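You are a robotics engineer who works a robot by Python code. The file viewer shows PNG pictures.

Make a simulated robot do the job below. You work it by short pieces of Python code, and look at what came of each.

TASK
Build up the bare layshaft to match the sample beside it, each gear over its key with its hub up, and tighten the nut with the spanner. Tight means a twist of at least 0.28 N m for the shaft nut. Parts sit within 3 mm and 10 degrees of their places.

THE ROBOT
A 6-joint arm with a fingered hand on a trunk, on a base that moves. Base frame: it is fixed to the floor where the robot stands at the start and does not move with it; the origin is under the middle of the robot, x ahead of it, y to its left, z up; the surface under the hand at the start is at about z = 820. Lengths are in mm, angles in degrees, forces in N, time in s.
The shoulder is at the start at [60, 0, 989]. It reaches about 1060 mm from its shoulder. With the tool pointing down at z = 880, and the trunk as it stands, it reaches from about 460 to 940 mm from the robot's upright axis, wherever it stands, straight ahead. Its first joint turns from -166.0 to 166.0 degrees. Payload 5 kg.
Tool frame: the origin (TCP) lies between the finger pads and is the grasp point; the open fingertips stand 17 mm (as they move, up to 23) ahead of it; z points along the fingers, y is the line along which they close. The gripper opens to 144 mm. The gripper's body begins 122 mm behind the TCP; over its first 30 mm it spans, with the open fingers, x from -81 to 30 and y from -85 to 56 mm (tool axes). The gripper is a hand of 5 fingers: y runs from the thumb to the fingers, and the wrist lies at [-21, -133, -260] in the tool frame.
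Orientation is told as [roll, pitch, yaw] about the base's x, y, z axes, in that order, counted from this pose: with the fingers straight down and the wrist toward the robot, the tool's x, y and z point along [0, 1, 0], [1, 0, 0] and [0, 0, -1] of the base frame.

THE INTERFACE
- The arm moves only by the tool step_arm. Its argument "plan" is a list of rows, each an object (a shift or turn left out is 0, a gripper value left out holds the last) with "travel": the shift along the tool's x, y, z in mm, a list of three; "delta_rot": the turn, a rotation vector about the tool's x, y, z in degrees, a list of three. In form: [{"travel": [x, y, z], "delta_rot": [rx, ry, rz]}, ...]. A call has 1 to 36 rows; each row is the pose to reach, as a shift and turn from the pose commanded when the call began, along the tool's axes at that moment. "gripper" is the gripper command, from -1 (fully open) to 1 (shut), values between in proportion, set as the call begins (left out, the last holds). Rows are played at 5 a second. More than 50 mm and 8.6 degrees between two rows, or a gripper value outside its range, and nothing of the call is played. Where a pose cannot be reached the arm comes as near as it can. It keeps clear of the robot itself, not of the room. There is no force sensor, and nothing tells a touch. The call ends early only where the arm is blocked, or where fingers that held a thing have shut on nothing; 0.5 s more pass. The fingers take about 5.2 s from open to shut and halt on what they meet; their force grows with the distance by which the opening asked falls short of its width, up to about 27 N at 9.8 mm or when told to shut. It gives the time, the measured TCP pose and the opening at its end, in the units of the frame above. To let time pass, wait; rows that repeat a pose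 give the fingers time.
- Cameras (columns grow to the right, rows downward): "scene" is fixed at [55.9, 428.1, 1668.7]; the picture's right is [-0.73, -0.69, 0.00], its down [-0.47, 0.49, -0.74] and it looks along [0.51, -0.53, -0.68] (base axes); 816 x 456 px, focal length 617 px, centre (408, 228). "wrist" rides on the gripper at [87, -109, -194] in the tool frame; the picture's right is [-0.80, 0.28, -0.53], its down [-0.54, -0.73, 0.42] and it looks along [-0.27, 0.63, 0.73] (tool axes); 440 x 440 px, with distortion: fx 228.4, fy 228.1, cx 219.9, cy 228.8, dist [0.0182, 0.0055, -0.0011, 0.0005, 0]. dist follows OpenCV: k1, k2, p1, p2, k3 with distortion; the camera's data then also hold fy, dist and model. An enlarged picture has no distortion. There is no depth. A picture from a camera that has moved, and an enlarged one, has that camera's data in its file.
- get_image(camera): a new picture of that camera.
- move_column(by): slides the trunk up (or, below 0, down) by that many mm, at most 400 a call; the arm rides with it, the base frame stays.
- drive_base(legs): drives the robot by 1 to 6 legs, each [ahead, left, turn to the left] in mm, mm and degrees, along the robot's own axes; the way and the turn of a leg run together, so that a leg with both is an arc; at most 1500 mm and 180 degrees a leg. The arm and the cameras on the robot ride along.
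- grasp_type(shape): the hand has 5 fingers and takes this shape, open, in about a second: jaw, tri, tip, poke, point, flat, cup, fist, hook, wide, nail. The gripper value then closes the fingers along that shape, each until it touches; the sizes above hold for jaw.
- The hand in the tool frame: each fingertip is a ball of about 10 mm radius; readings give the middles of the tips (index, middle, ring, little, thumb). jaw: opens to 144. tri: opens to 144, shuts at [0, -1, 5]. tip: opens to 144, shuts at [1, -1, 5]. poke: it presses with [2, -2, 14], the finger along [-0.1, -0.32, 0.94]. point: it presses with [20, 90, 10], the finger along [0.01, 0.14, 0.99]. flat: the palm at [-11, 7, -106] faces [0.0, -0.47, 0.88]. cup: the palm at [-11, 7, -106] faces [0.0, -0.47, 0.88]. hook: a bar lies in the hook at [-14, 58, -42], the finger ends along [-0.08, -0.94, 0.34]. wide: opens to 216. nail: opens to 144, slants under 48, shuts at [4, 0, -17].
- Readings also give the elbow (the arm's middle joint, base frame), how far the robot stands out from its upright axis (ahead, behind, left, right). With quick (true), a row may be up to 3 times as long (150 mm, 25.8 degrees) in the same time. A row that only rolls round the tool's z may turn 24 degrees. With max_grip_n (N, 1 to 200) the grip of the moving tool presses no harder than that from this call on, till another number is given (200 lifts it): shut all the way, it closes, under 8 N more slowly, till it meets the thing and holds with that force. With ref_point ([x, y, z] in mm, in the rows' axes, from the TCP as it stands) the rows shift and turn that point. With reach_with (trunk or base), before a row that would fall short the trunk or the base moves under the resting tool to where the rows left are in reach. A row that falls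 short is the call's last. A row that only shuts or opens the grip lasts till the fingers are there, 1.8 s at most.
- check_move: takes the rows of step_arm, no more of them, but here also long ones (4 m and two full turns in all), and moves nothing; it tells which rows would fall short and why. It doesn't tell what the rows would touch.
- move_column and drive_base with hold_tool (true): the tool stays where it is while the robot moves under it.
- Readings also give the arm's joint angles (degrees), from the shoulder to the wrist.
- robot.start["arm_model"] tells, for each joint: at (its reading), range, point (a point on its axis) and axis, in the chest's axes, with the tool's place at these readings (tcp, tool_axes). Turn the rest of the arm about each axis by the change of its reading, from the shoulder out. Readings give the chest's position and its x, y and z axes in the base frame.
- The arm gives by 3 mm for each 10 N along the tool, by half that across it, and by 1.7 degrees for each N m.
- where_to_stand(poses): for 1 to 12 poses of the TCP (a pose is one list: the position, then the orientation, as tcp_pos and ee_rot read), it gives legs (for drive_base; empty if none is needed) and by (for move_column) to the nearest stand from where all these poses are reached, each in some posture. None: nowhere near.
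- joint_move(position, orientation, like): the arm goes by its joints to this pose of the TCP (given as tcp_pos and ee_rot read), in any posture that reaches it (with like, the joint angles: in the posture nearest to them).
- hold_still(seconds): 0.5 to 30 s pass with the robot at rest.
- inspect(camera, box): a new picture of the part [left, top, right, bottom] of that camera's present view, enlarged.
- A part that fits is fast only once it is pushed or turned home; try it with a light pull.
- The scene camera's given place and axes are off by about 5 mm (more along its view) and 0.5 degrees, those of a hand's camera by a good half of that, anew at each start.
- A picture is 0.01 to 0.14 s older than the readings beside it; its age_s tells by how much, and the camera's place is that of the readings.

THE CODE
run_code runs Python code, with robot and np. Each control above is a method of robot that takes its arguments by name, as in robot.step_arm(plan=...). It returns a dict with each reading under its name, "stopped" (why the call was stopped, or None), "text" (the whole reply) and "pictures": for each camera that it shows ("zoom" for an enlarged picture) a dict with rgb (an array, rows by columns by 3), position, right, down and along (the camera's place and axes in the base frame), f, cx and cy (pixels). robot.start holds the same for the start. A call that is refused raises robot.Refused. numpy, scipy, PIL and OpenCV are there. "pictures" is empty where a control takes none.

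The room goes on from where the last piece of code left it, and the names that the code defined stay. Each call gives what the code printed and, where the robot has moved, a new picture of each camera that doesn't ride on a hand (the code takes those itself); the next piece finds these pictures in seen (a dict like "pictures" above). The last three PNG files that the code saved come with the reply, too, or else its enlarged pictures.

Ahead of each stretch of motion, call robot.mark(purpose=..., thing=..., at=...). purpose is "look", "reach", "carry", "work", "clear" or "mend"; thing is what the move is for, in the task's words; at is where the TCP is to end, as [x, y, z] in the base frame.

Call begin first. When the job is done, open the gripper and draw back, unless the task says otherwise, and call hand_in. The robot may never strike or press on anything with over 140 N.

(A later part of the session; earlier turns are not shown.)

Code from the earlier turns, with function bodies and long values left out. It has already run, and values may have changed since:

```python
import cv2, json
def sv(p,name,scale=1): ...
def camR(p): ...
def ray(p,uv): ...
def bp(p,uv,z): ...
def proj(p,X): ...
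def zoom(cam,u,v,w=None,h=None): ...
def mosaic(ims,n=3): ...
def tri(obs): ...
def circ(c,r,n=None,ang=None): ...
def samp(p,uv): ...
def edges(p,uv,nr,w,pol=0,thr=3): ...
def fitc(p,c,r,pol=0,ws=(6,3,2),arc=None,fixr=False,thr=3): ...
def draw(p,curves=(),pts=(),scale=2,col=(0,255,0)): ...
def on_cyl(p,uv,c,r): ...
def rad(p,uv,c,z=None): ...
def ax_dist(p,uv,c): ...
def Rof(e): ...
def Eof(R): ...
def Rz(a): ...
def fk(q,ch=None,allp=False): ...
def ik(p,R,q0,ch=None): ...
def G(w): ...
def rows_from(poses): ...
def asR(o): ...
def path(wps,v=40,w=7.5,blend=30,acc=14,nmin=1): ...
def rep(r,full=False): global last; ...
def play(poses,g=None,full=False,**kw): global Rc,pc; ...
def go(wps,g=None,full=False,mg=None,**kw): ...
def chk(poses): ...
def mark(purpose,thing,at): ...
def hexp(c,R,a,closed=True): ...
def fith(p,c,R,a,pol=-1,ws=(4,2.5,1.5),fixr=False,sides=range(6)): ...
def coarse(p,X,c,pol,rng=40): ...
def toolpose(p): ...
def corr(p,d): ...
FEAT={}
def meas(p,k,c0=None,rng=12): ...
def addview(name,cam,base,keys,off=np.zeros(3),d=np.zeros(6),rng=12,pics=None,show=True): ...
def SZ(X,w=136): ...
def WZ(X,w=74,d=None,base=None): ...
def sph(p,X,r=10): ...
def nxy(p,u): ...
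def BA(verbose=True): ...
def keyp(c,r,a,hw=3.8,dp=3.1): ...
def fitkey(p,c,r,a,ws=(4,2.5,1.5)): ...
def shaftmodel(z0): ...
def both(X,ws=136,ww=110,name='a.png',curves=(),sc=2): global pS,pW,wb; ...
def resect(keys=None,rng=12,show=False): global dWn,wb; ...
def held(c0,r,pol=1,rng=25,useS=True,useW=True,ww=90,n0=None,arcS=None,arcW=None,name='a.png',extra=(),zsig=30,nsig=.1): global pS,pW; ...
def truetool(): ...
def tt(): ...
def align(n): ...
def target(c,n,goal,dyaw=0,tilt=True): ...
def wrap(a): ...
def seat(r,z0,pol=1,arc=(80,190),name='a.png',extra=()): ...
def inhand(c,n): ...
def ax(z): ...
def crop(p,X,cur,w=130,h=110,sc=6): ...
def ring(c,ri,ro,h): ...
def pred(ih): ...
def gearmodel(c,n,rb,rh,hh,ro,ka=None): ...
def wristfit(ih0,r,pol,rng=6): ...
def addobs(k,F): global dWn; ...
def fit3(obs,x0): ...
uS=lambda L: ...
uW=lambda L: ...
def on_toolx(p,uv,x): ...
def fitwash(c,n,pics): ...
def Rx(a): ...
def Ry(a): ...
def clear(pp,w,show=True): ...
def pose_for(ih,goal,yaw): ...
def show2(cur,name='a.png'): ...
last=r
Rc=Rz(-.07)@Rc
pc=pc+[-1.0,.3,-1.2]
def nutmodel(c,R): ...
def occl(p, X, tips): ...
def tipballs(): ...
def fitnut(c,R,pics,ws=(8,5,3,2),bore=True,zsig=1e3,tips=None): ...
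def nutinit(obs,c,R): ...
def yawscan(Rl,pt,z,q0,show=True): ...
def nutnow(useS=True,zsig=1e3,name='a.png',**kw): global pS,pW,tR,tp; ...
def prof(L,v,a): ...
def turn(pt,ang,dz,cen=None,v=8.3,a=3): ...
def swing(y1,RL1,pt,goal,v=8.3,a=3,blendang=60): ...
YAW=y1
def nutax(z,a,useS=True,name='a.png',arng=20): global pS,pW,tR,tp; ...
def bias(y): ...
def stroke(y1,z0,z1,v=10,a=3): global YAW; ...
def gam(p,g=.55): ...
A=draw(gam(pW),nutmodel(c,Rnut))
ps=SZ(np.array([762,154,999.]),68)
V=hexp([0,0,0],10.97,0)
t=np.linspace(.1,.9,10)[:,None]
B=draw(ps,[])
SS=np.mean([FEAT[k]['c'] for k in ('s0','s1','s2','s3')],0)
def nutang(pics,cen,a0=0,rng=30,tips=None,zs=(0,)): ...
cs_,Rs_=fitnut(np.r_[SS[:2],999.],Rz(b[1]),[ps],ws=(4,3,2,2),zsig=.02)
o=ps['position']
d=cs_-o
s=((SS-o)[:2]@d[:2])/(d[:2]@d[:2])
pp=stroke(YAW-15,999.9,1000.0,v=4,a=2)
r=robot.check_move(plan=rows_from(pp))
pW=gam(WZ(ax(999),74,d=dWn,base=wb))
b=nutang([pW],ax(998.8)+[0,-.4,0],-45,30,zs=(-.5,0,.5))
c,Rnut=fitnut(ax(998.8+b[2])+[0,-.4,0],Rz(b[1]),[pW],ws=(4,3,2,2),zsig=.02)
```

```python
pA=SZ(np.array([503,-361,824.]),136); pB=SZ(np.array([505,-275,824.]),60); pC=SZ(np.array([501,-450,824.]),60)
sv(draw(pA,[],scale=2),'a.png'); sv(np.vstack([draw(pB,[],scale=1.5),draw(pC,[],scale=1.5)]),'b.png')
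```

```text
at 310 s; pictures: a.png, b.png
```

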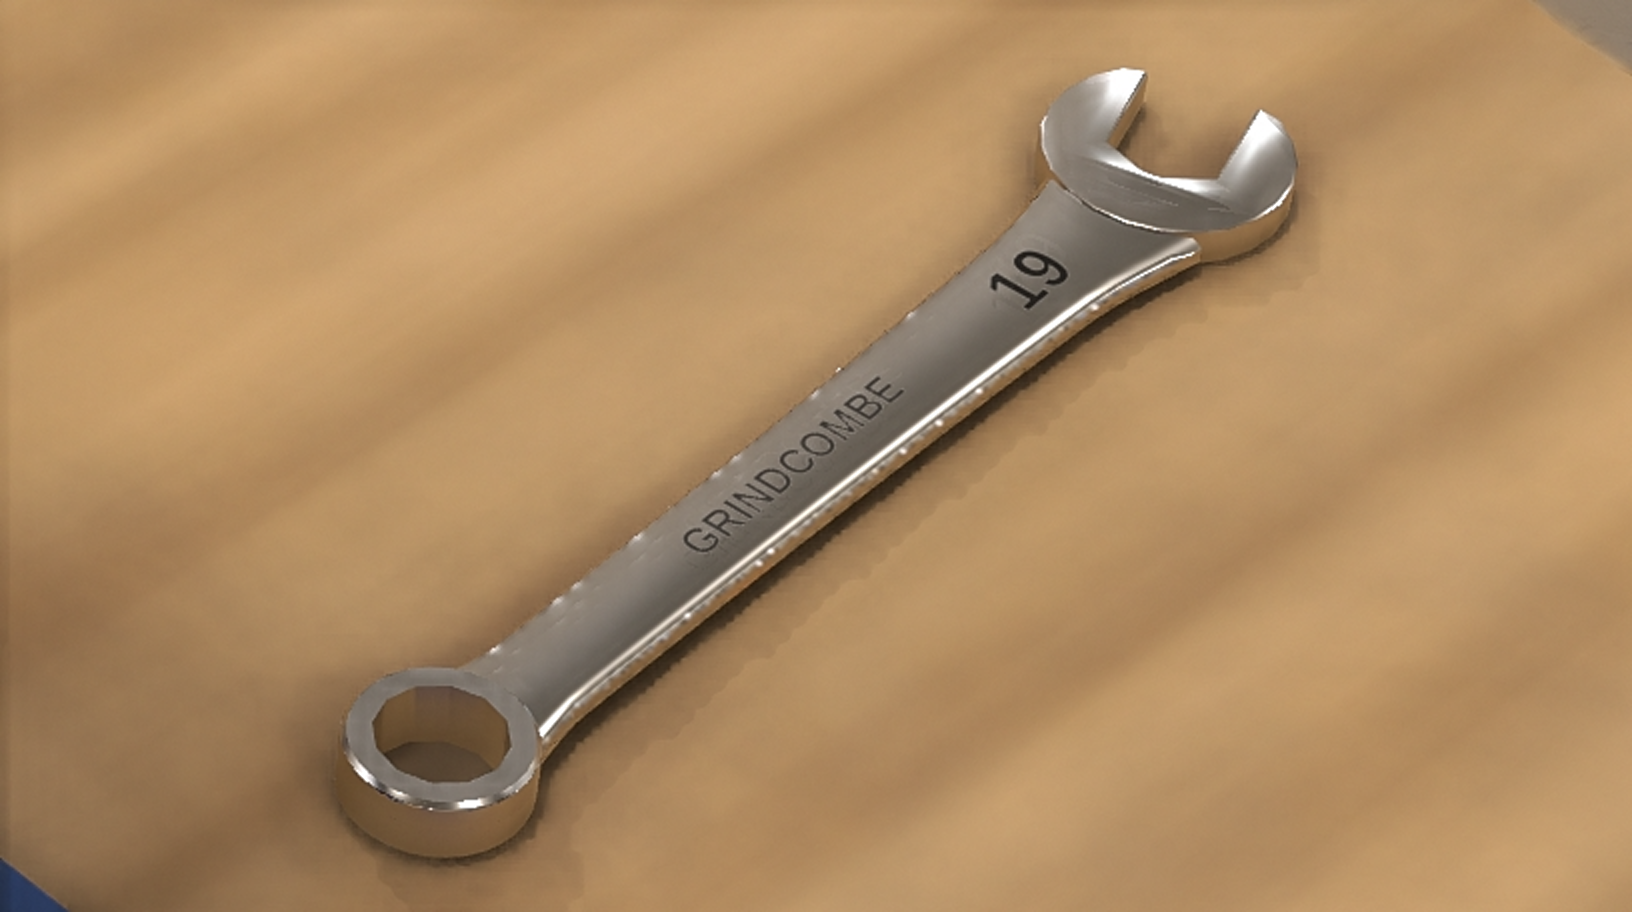

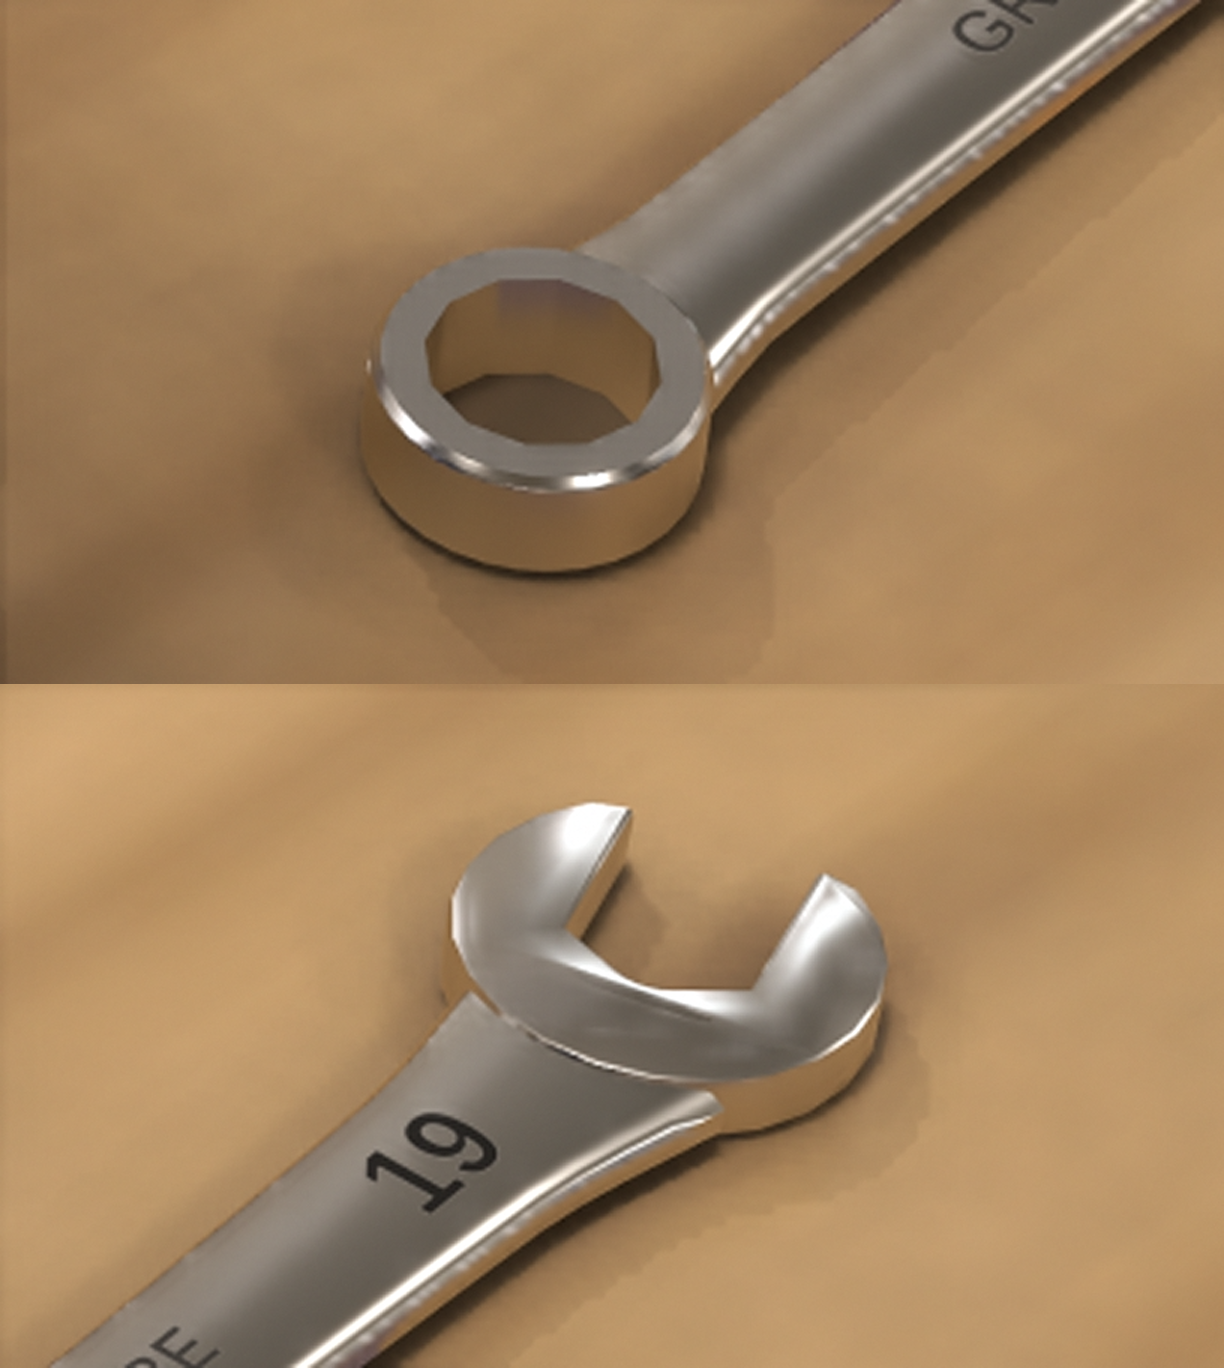

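```python
def ortho(p,z,x0,x1,y0,y1,s=6,R=np.eye(3),o=np.zeros(3),step=10):
    # columns: -y, rows: -x (top view, robot below)
    ys=y1-(np.arange(int((y1-y0)*s))+.5)/s; xs=x1-(np.arange(int((x1-x0)*s))+.5)/s
    Yg,Xg=np.meshgrid(ys,xs); P=np.stack([Xg,Yg,np.full_like(Xg,z)],-1).reshape(-1,3)@R.T+o
    uv=proj(p,P).reshape(len(xs),len(ys),2).astype(np.float32)-.5
    im=cv2.remap(np.ascontiguousarray(p['rgb']).astype(np.uint8),uv[...,0],uv[...,1],cv2.INTER_CUBIC); ov=im.copy()
    for y in np.arange(np.ceil(y0/step)*step,y1,step):
        u=int((y1-y)*s); cv2.line(ov,(u,0),(u,im.shape[0]),(0,255,0),1); cv2.putText(im,str(int(y)),(u+2,12),0,.4,(0,0,255),1);cv2.putText(ov,str(int(y)),(u+2,12),0,.4,(0,0,255),1)
    for x in np.arange(np.ceil(x0/step)*step,x1,step):
        v=int((x1-x)*s); cv2.line(ov,(0,v),(im.shape[1],v),(0,255,0),1); cv2.putText(im,str(int(x)),(2,v-2),0,.4,(0,0,255),1);cv2.putText(ov,str(int(x)),(2,v-2),0,.4,(0,0,255),1)
    return cv2.addWeighted(im,.75,ov,.25,0)
uC=lambda u,v:(u/1.5,(v-684)/1.5); uB=lambda u,v:(u/1.5,v/1.5)
def height(p,top,bot):
    X=bp(p,bot,820.06); d=ray(p,top)[0]; o=p['position']; s=((X-o)[:2]@d[:2])/(d[:2]@d[:2]); return X,o+s*d
print('ring',height(pB,uB(552,491),uB(546,572)))
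print('open',height(pC,uC(790,1073),uC(783,1124)))
for z in (828,829,830):
    P=bp(pC,[uC(632,809),uC(568,930),uC(826,874),uC(753,990),uC(640,987)],z); print(z,P.round(1).tolist())
    a=(P[0]-P[1]); b=P[2]-P[3]; a/=np.linalg.norm(a); b/=np.linalg.norm(b); print(np.degrees(np.arctan2(a[1],a[0])),np.degrees(np.arctan2(b[1],b[0])),np.cross(a,P[2]-P[0])[2],np.cross(b,P[3]-P[1])[2])
sv(np.vstack([ortho(pA,829,465,540,-490,-235,7),ortho(pA,832,465,540,-490,-235,7)]),'a.png')
```

```text
ring (array([ 493.38, -250.91,  820.06]), array([ 493.7 , -250.7 ,  830.69]))
open (array([ 482.33, -453.7 ,  820.06]), array([ 482.67, -453.54,  826.78]))
828 [[516.3, -475.1, 828.0], [510.4, -455.1, 828.0], [496.3, -480.2, 828.0], [491.7, -460.2, 828.0], [500.2, -452.8, 828.0]]
-73.50475947523668 -76.99808569253302 -20.587508662818554 -19.32089980401439
829 [[515.8, -474.1, 829.0], [509.8, -454.0, 829.0], [495.8, -479.1, 829.0], [491.2, -459.1, 829.0], [499.7, -451.7, 829.0]]
-73.50475947523684 -76.99808569253288 -20.562725617867006 -19.297641490627015
830 [[515.2, -473.0, 830.0], [509.3, -452.9, 830.0], [495.3, -478.1, 830.0], [490.7, -458.1, 830.0], [499.1, -450.7, 830.0]]
-73.50475947523663 -76.9980856925329 -20.53794257291564 -19.274383177239642
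at 310 s; pictures: a.png
```

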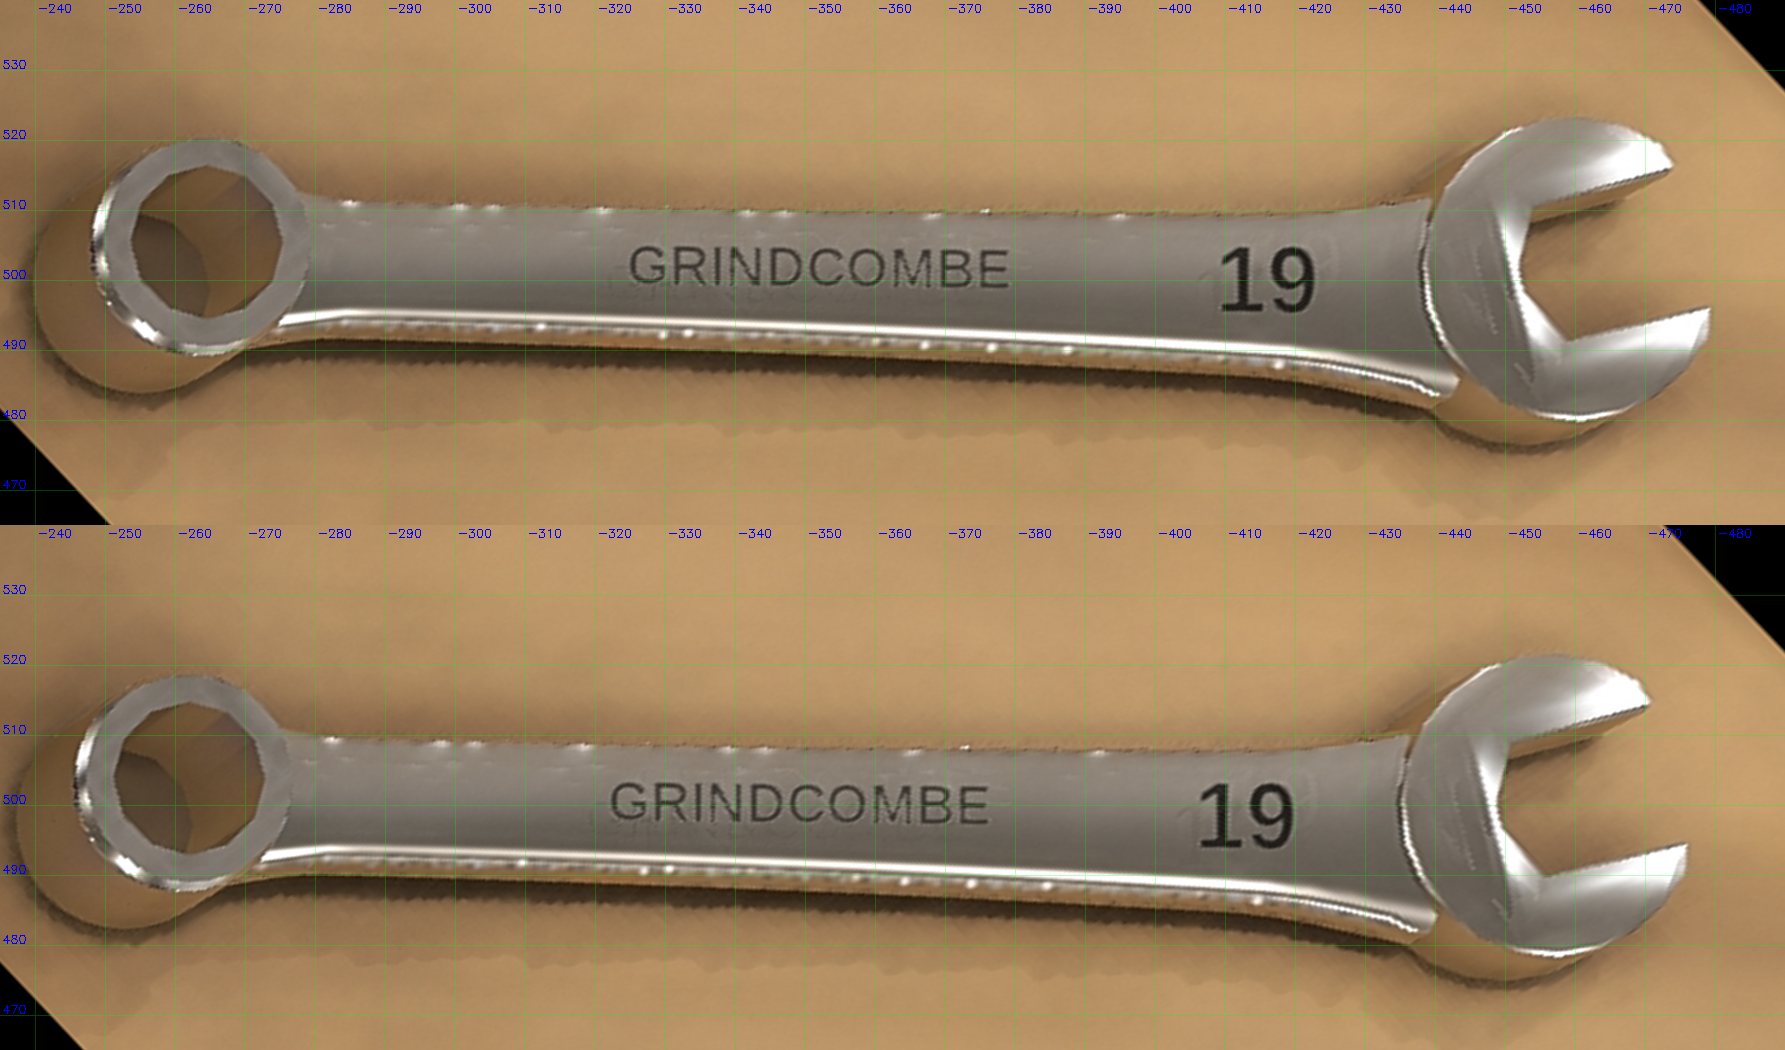

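```python
import linecache
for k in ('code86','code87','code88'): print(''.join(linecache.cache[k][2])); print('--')
GP=np.array([503.3,-370.,824.8]); ys=-180.3
Rs=asR(ys)@Rx(2.5); tg=GP-Rs@np.array([3.4,.3,-10]); tg[2]=832
wps=[(pc+[0,0,32],Rc),([535,-235,1016],asR(-205)@Rx(4)),([tg[0],tg[1]+8,900],Rs),(tg,Rs)]
pp=path(wps,v=34,acc=8,blend=28); chk(pp); clear(pp,34)
# reach on the nut
q=np.array(last['joint angles'],float)
for y in np.arange(-180,-30,10): q,e=ik(np.array([503,-300,1000.]),asR(y),q,np.array(last['chest position']))
for y in (-33.6,-60,-90,-120,-150):
    R=asR(y); p=ax(985)-R@np.array([95,0,0]); q,e=ik(p,R,q,np.array(last['chest position'])); print(y,p.round(0),q.round(0),round(e,1))
```

```text
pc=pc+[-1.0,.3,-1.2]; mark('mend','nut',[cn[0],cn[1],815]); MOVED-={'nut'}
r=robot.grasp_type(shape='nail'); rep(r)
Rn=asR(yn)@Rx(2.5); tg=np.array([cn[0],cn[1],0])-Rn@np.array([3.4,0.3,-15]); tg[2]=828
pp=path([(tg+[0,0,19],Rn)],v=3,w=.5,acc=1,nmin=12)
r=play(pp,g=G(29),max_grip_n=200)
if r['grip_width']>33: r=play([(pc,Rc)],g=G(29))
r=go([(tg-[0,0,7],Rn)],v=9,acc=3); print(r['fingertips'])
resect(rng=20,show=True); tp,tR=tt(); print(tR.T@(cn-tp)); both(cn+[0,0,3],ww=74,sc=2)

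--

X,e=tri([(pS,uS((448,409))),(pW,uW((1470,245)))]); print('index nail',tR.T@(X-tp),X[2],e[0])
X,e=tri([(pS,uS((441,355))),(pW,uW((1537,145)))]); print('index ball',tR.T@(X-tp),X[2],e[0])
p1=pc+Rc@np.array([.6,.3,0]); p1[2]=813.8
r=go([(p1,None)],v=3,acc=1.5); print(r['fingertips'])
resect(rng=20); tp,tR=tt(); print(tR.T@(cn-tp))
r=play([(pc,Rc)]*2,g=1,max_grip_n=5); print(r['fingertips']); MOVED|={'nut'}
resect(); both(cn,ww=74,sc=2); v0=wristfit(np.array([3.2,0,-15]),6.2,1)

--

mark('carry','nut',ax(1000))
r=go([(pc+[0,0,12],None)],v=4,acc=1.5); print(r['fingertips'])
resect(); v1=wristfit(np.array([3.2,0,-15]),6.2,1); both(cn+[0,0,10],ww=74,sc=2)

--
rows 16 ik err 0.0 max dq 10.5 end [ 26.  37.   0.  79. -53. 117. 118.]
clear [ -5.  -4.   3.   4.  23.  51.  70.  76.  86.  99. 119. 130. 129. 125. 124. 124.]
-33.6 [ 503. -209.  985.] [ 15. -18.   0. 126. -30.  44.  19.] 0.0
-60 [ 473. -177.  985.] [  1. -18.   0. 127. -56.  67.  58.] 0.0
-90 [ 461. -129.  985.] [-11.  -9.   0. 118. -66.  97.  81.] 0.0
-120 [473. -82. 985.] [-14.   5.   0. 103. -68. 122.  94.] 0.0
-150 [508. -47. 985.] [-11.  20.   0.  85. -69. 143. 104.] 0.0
at 310 s; pictures: none, as the robot has not moved
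```

```python
mark('clear','shaft nut',pc+[0,0,30])
play([(pc,Rc)]*4,g=G(33),max_grip_n=200)
mark('reach','spanner',[tg[0],tg[1],814])
tg2=tg-[1.2,.5,0]
wps=[(pc+[0,0,34],Rc),([535,-235,1016],asR(-205)@Rx(4)),([tg2[0],tg2[1]+8,900],Rs),(tg2,Rs)]
r=play(path(wps,v=30,acc=6,blend=26)); print(r['fingertips'])
resect(rng=20); tp,tR=tt()
pS=SZ(GP,136); pW=WZ(GP,110,d=dWn,base=wb); show2([])
pN=SZ(ax(999),68); b=nutang([pN],ax(999),-49,20,tips=[]); cN,RN=fitnut(ax(999),Rz(b[1]),[pN],ws=(4,3,2,2),zsig=.02,tips=[])
sv(np.hstack([draw(pN,nutmodel(cN,RN))[16:896,316:1316],draw(corr(wb,dWn),[])]),'b.png')
```

```text
t 311.9 tcp [558.6, -127.1, 983.8] [0.3, 5.0, 142.0] dev [1.7 1.5 0.5] [-0.2  0.2 -0. ] w 34.1 
t 315.8 tcp [502.9, -365.7, 832.8] [0.0, 2.0, 179.8] dev [0.  1.4 0.8] [0.  0.5 0.1] w 34.0 
[[3.2, 27.0, -16.0], [-12.7, -4.3, -66.7], [-35.2, -10.7, -78.9], [-51.7, -11.5, -88.7], [3.6, -28.5, -18.1]]
w90 ['b3'] maxerr 0.01 dv [ 0.77  0.01 -0.29 -0.02  0.12 -0.04]
true [ 505.64 -365.6   832.78] [  0.06   2.15 179.73] true-cmd [2.79 1.5  0.78] [-0.06  0.35  0.02]
nut [ 555.49 -129.34  999.  ] tilt [-1.45  1.47] ang -48.6 n [158] med 0.059 | tool [-236.31  -54.94 -164.54] [-1.4 -0.7]
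at 316 s; pictures: scene, a.png, b.png
```

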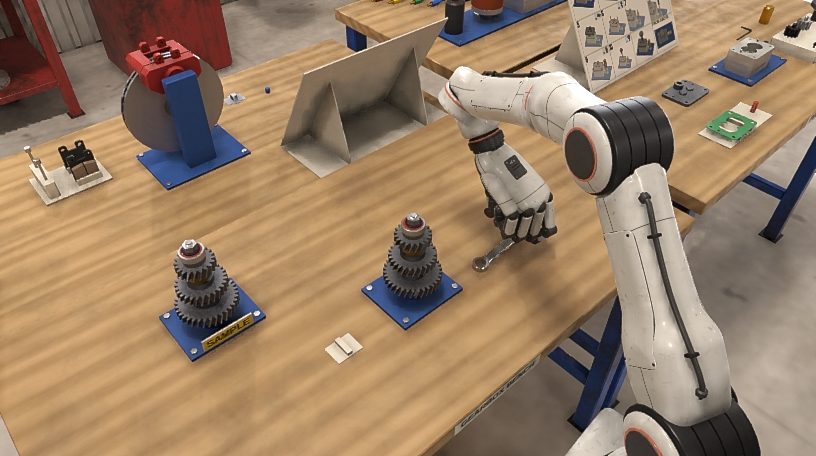

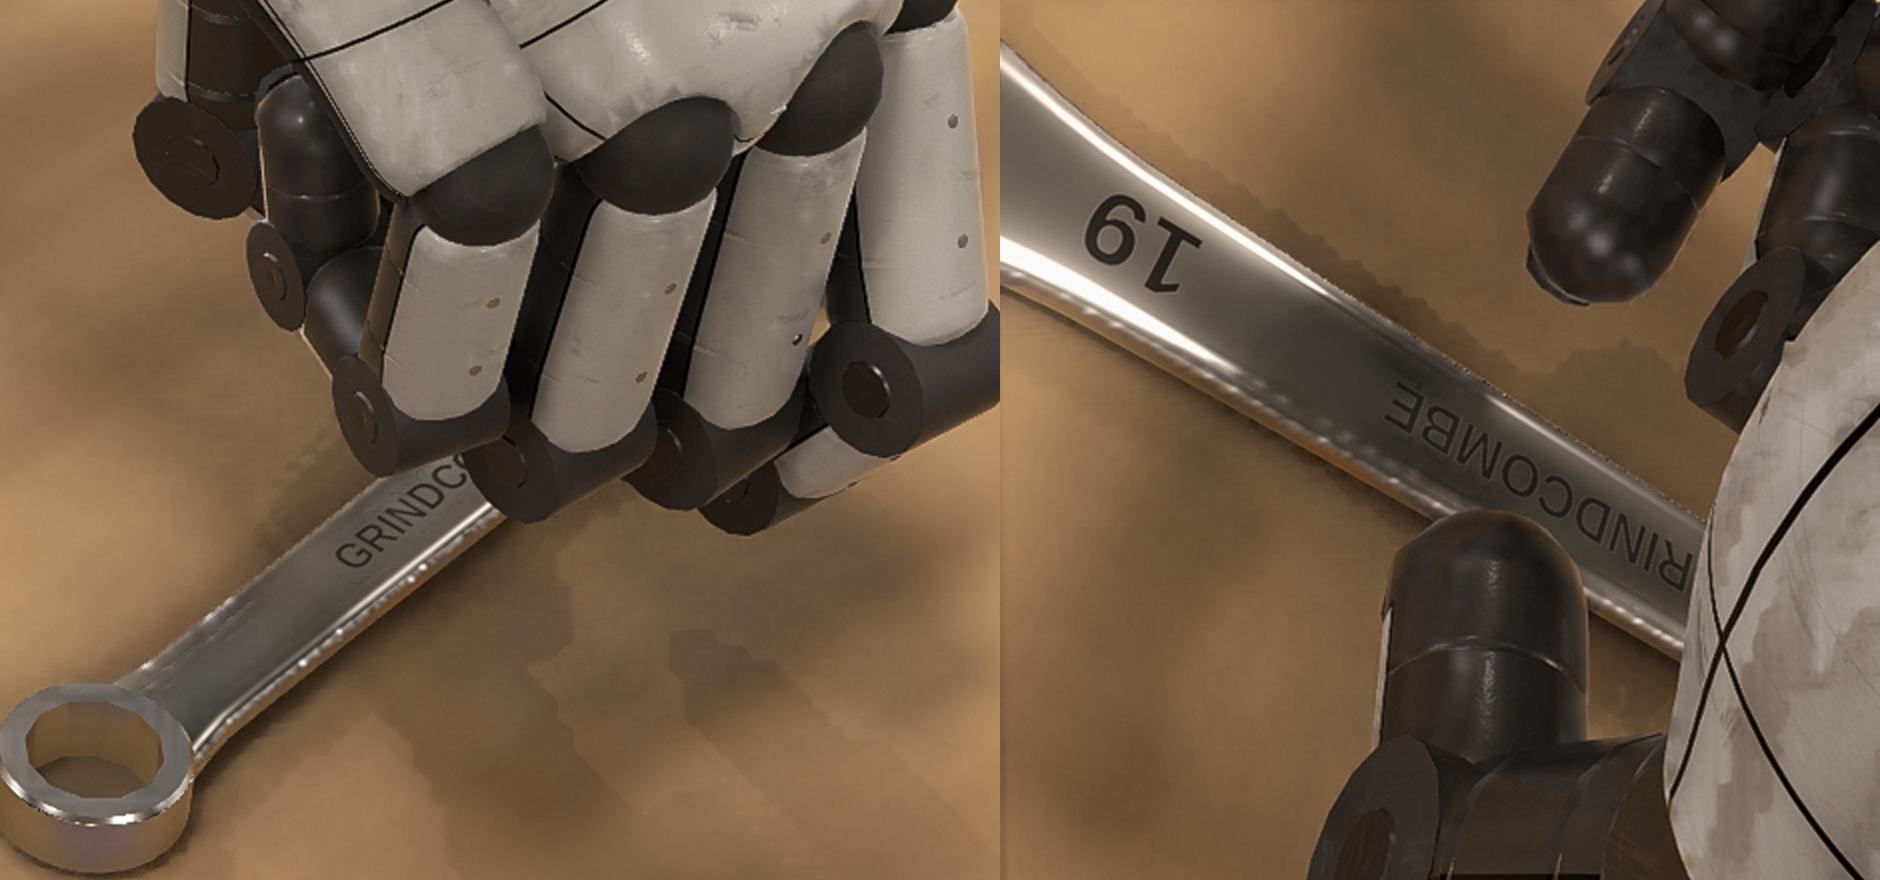

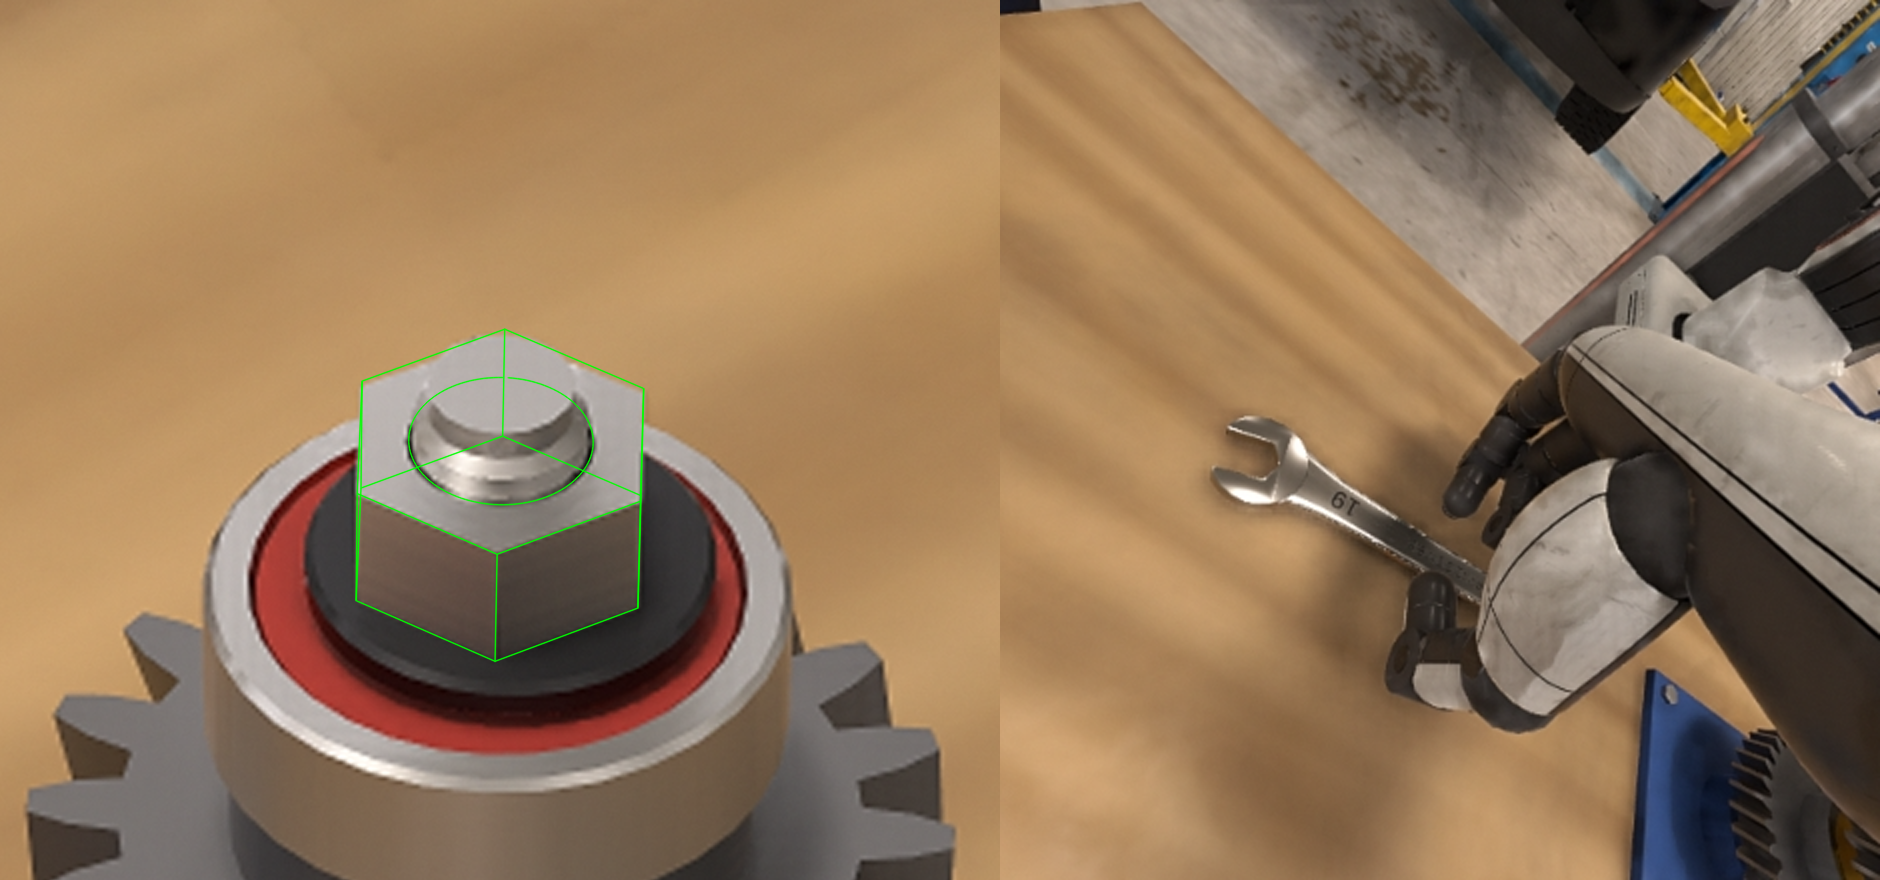

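```python
wH0=WZ(np.array([502.5,-458,827.]),74,d=dWn,base=wb); wM0=WZ(np.array([502.5,-415,827.]),74,d=dWn,base=wb); wG0=WZ(np.array([502.5,-378,827.]),74,d=dWn,base=wb)
sv(np.hstack([draw(wH0,[]),draw(wM0,[])]),'a.png')
sv(np.vstack([np.hstack([ortho(wG0,827,475,530,-400,-350,12),ortho(wM0,827,475,530,-435,-400,12),ortho(wH0,827.5,475,530,-490,-435,12)]),np.hstack([ortho(pA,827,475,530,-400,-350,12),ortho(pA,827,475,530,-435,-400,12),ortho(pA,827.5,475,530,-490,-435,12)])]),'b.png')
```

```text
at 316 s; pictures: a.png, b.png
```

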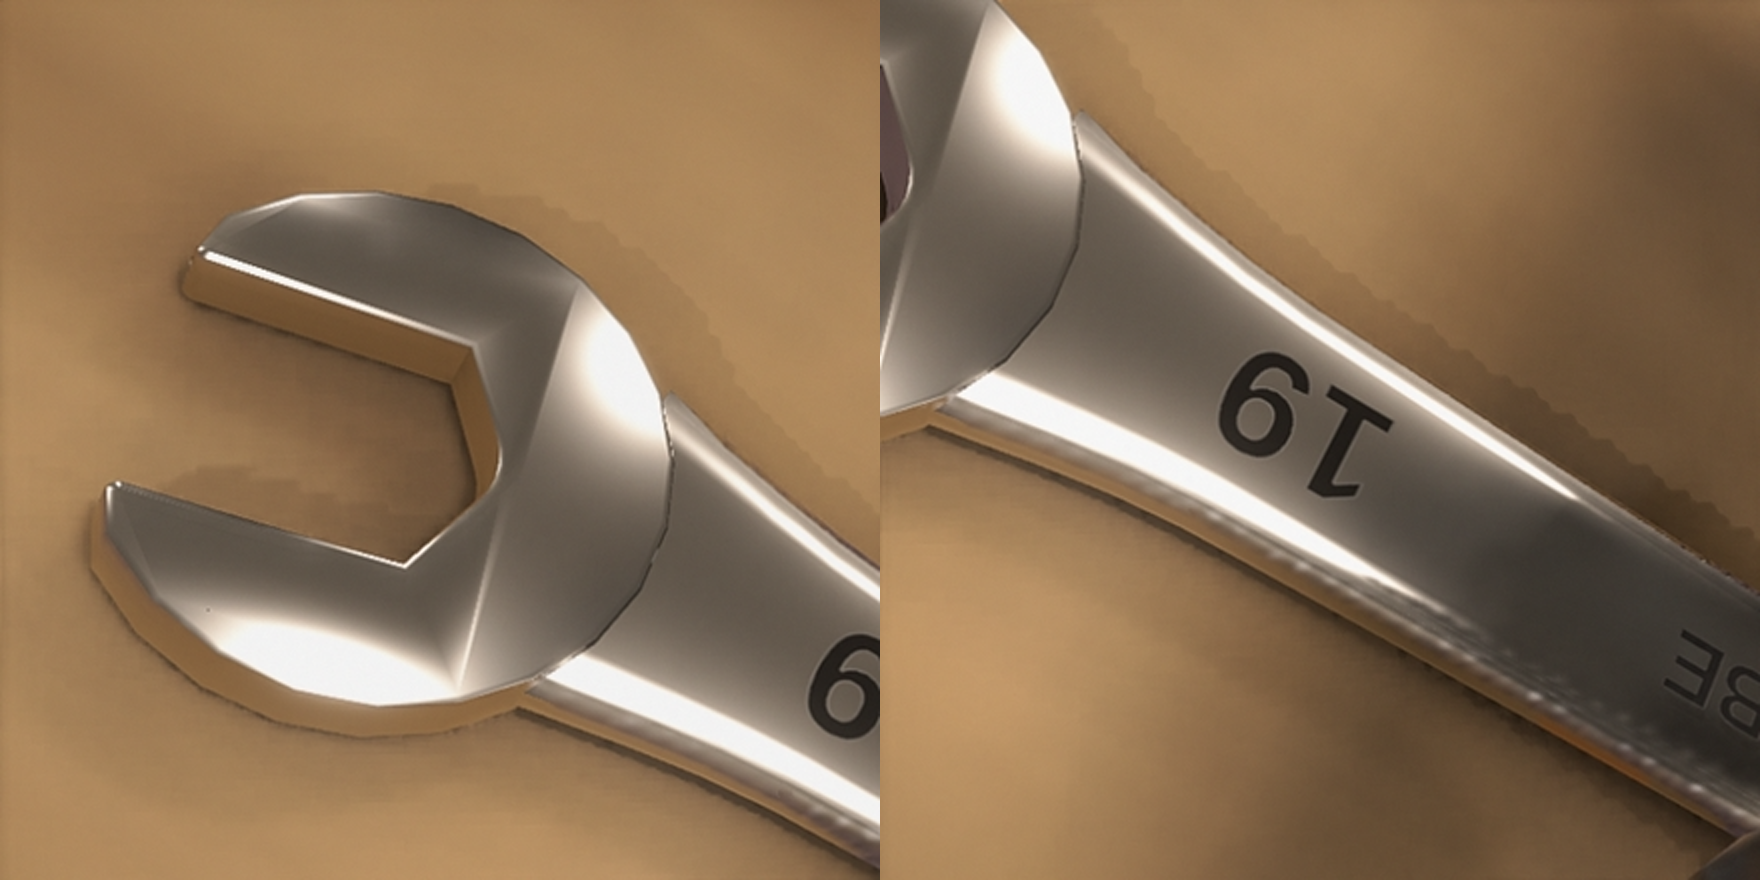

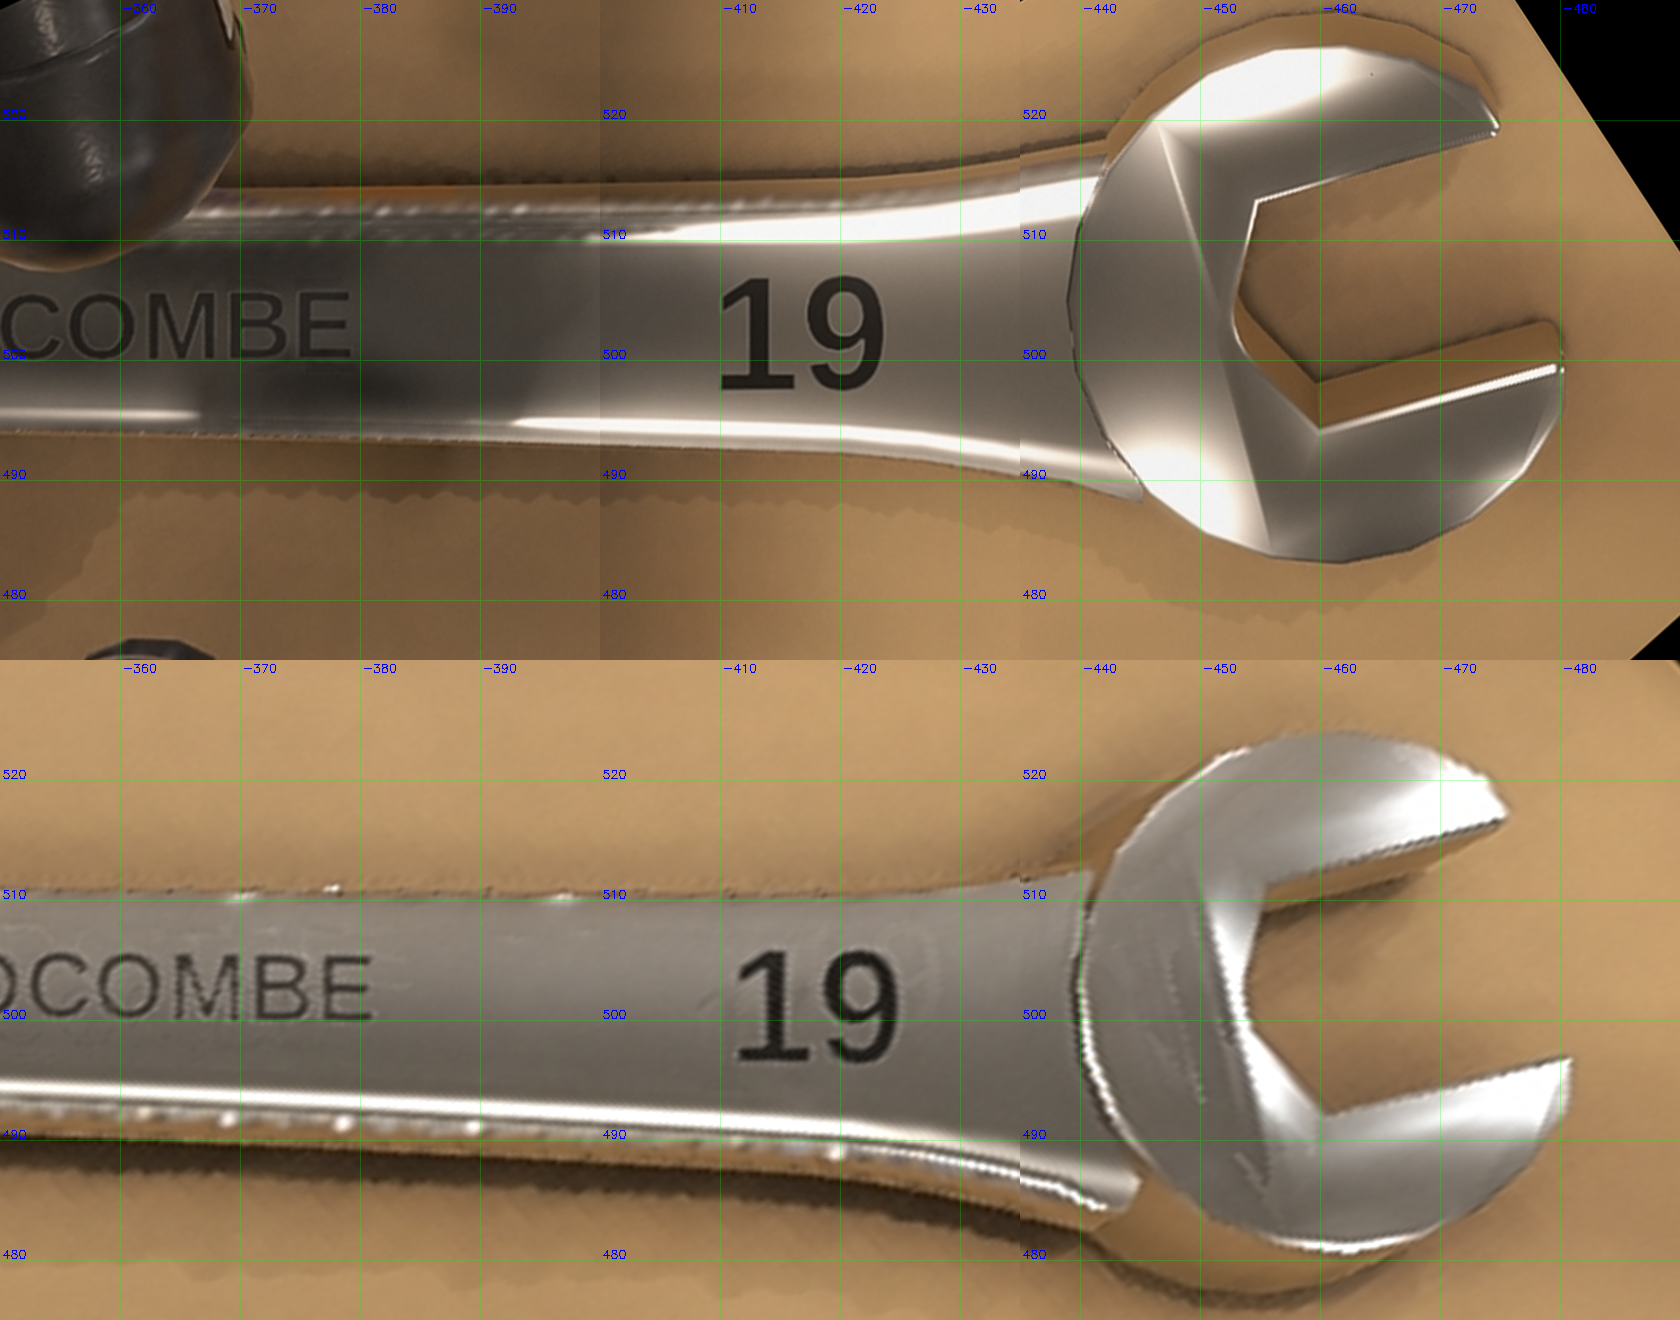

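```python
tp_h,tR_h=tp.copy(),tR.copy()
p1=pc+[-1.5,0,0]; p1[2]=813.6
mark('reach','spanner',p1)
r=go([(p1+[0,0,9],None),(p1,None)],v=5,acc=1.5,blend=3); print(r['fingertips'])
PGR=(pc.copy(),Rc.copy())
resect(rng=25); tp,tR=tt()
r=play([(pc,Rc)]*5,g=1,max_grip_n=16); print(r['fingertips'])
resect(rng=25); tp,tR=tt()
wH1=WZ(np.array([502.5,-458,827.]),74,d=dWn,base=wb); wG1=WZ(np.array([502.5,-378,827.]),74,d=dWn,base=wb)
sv(np.hstack([draw(wH1,[]),draw(gam(wG1,.7),[])]),'a.png')
pS=SZ(GP,136); sv(draw(pS,[]),'b.png')
```

```text
t 317.6 tcp [503.9, -366.8, 815.8] [0.1, 2.0, 179.8] dev [2.5 0.3 2.2] [-0.1  0.5  0.1] w 34.2 
[[3.2, 27.0, -16.0], [-12.7, -4.3, -66.7], [-35.2, -10.7, -78.9], [-51.7, -11.5, -88.7], [3.6, -28.5, -18.1]]
w91 ['b3'] maxerr 0.01 dv [ 0.27 -0.55  0.09  0.07  0.03 -0.05]
true [ 504.04 -366.7   815.78] [  0.11   2.04 179.87] true-cmd [2.68 0.4  2.18] [-0.11  0.46  0.16]
t 319.9 tcp [504.2, -366.9, 815.9] [0.1, 2.0, 179.8] dev [2.8 0.2 2.3] [-0.1  0.5  0.1] w 14.4 
[[4.5, 17.7, -15.6], [-12.2, -4.9, -72.5], [-34.1, -9.0, -84.0], [-52.1, -10.9, -93.0], [2.2, -17.9, -17.8]]
w92 ['b3'] maxerr 0.0 dv [ 0.08 -0.39  0.14  0.05  0.   -0.03]
true [ 504.51 -366.96  815.57] [  0.15   2.07 179.85] true-cmd [3.15 0.14 1.97] [-0.15  0.43  0.15]
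at 320 s; pictures: scene, a.png, b.png
```

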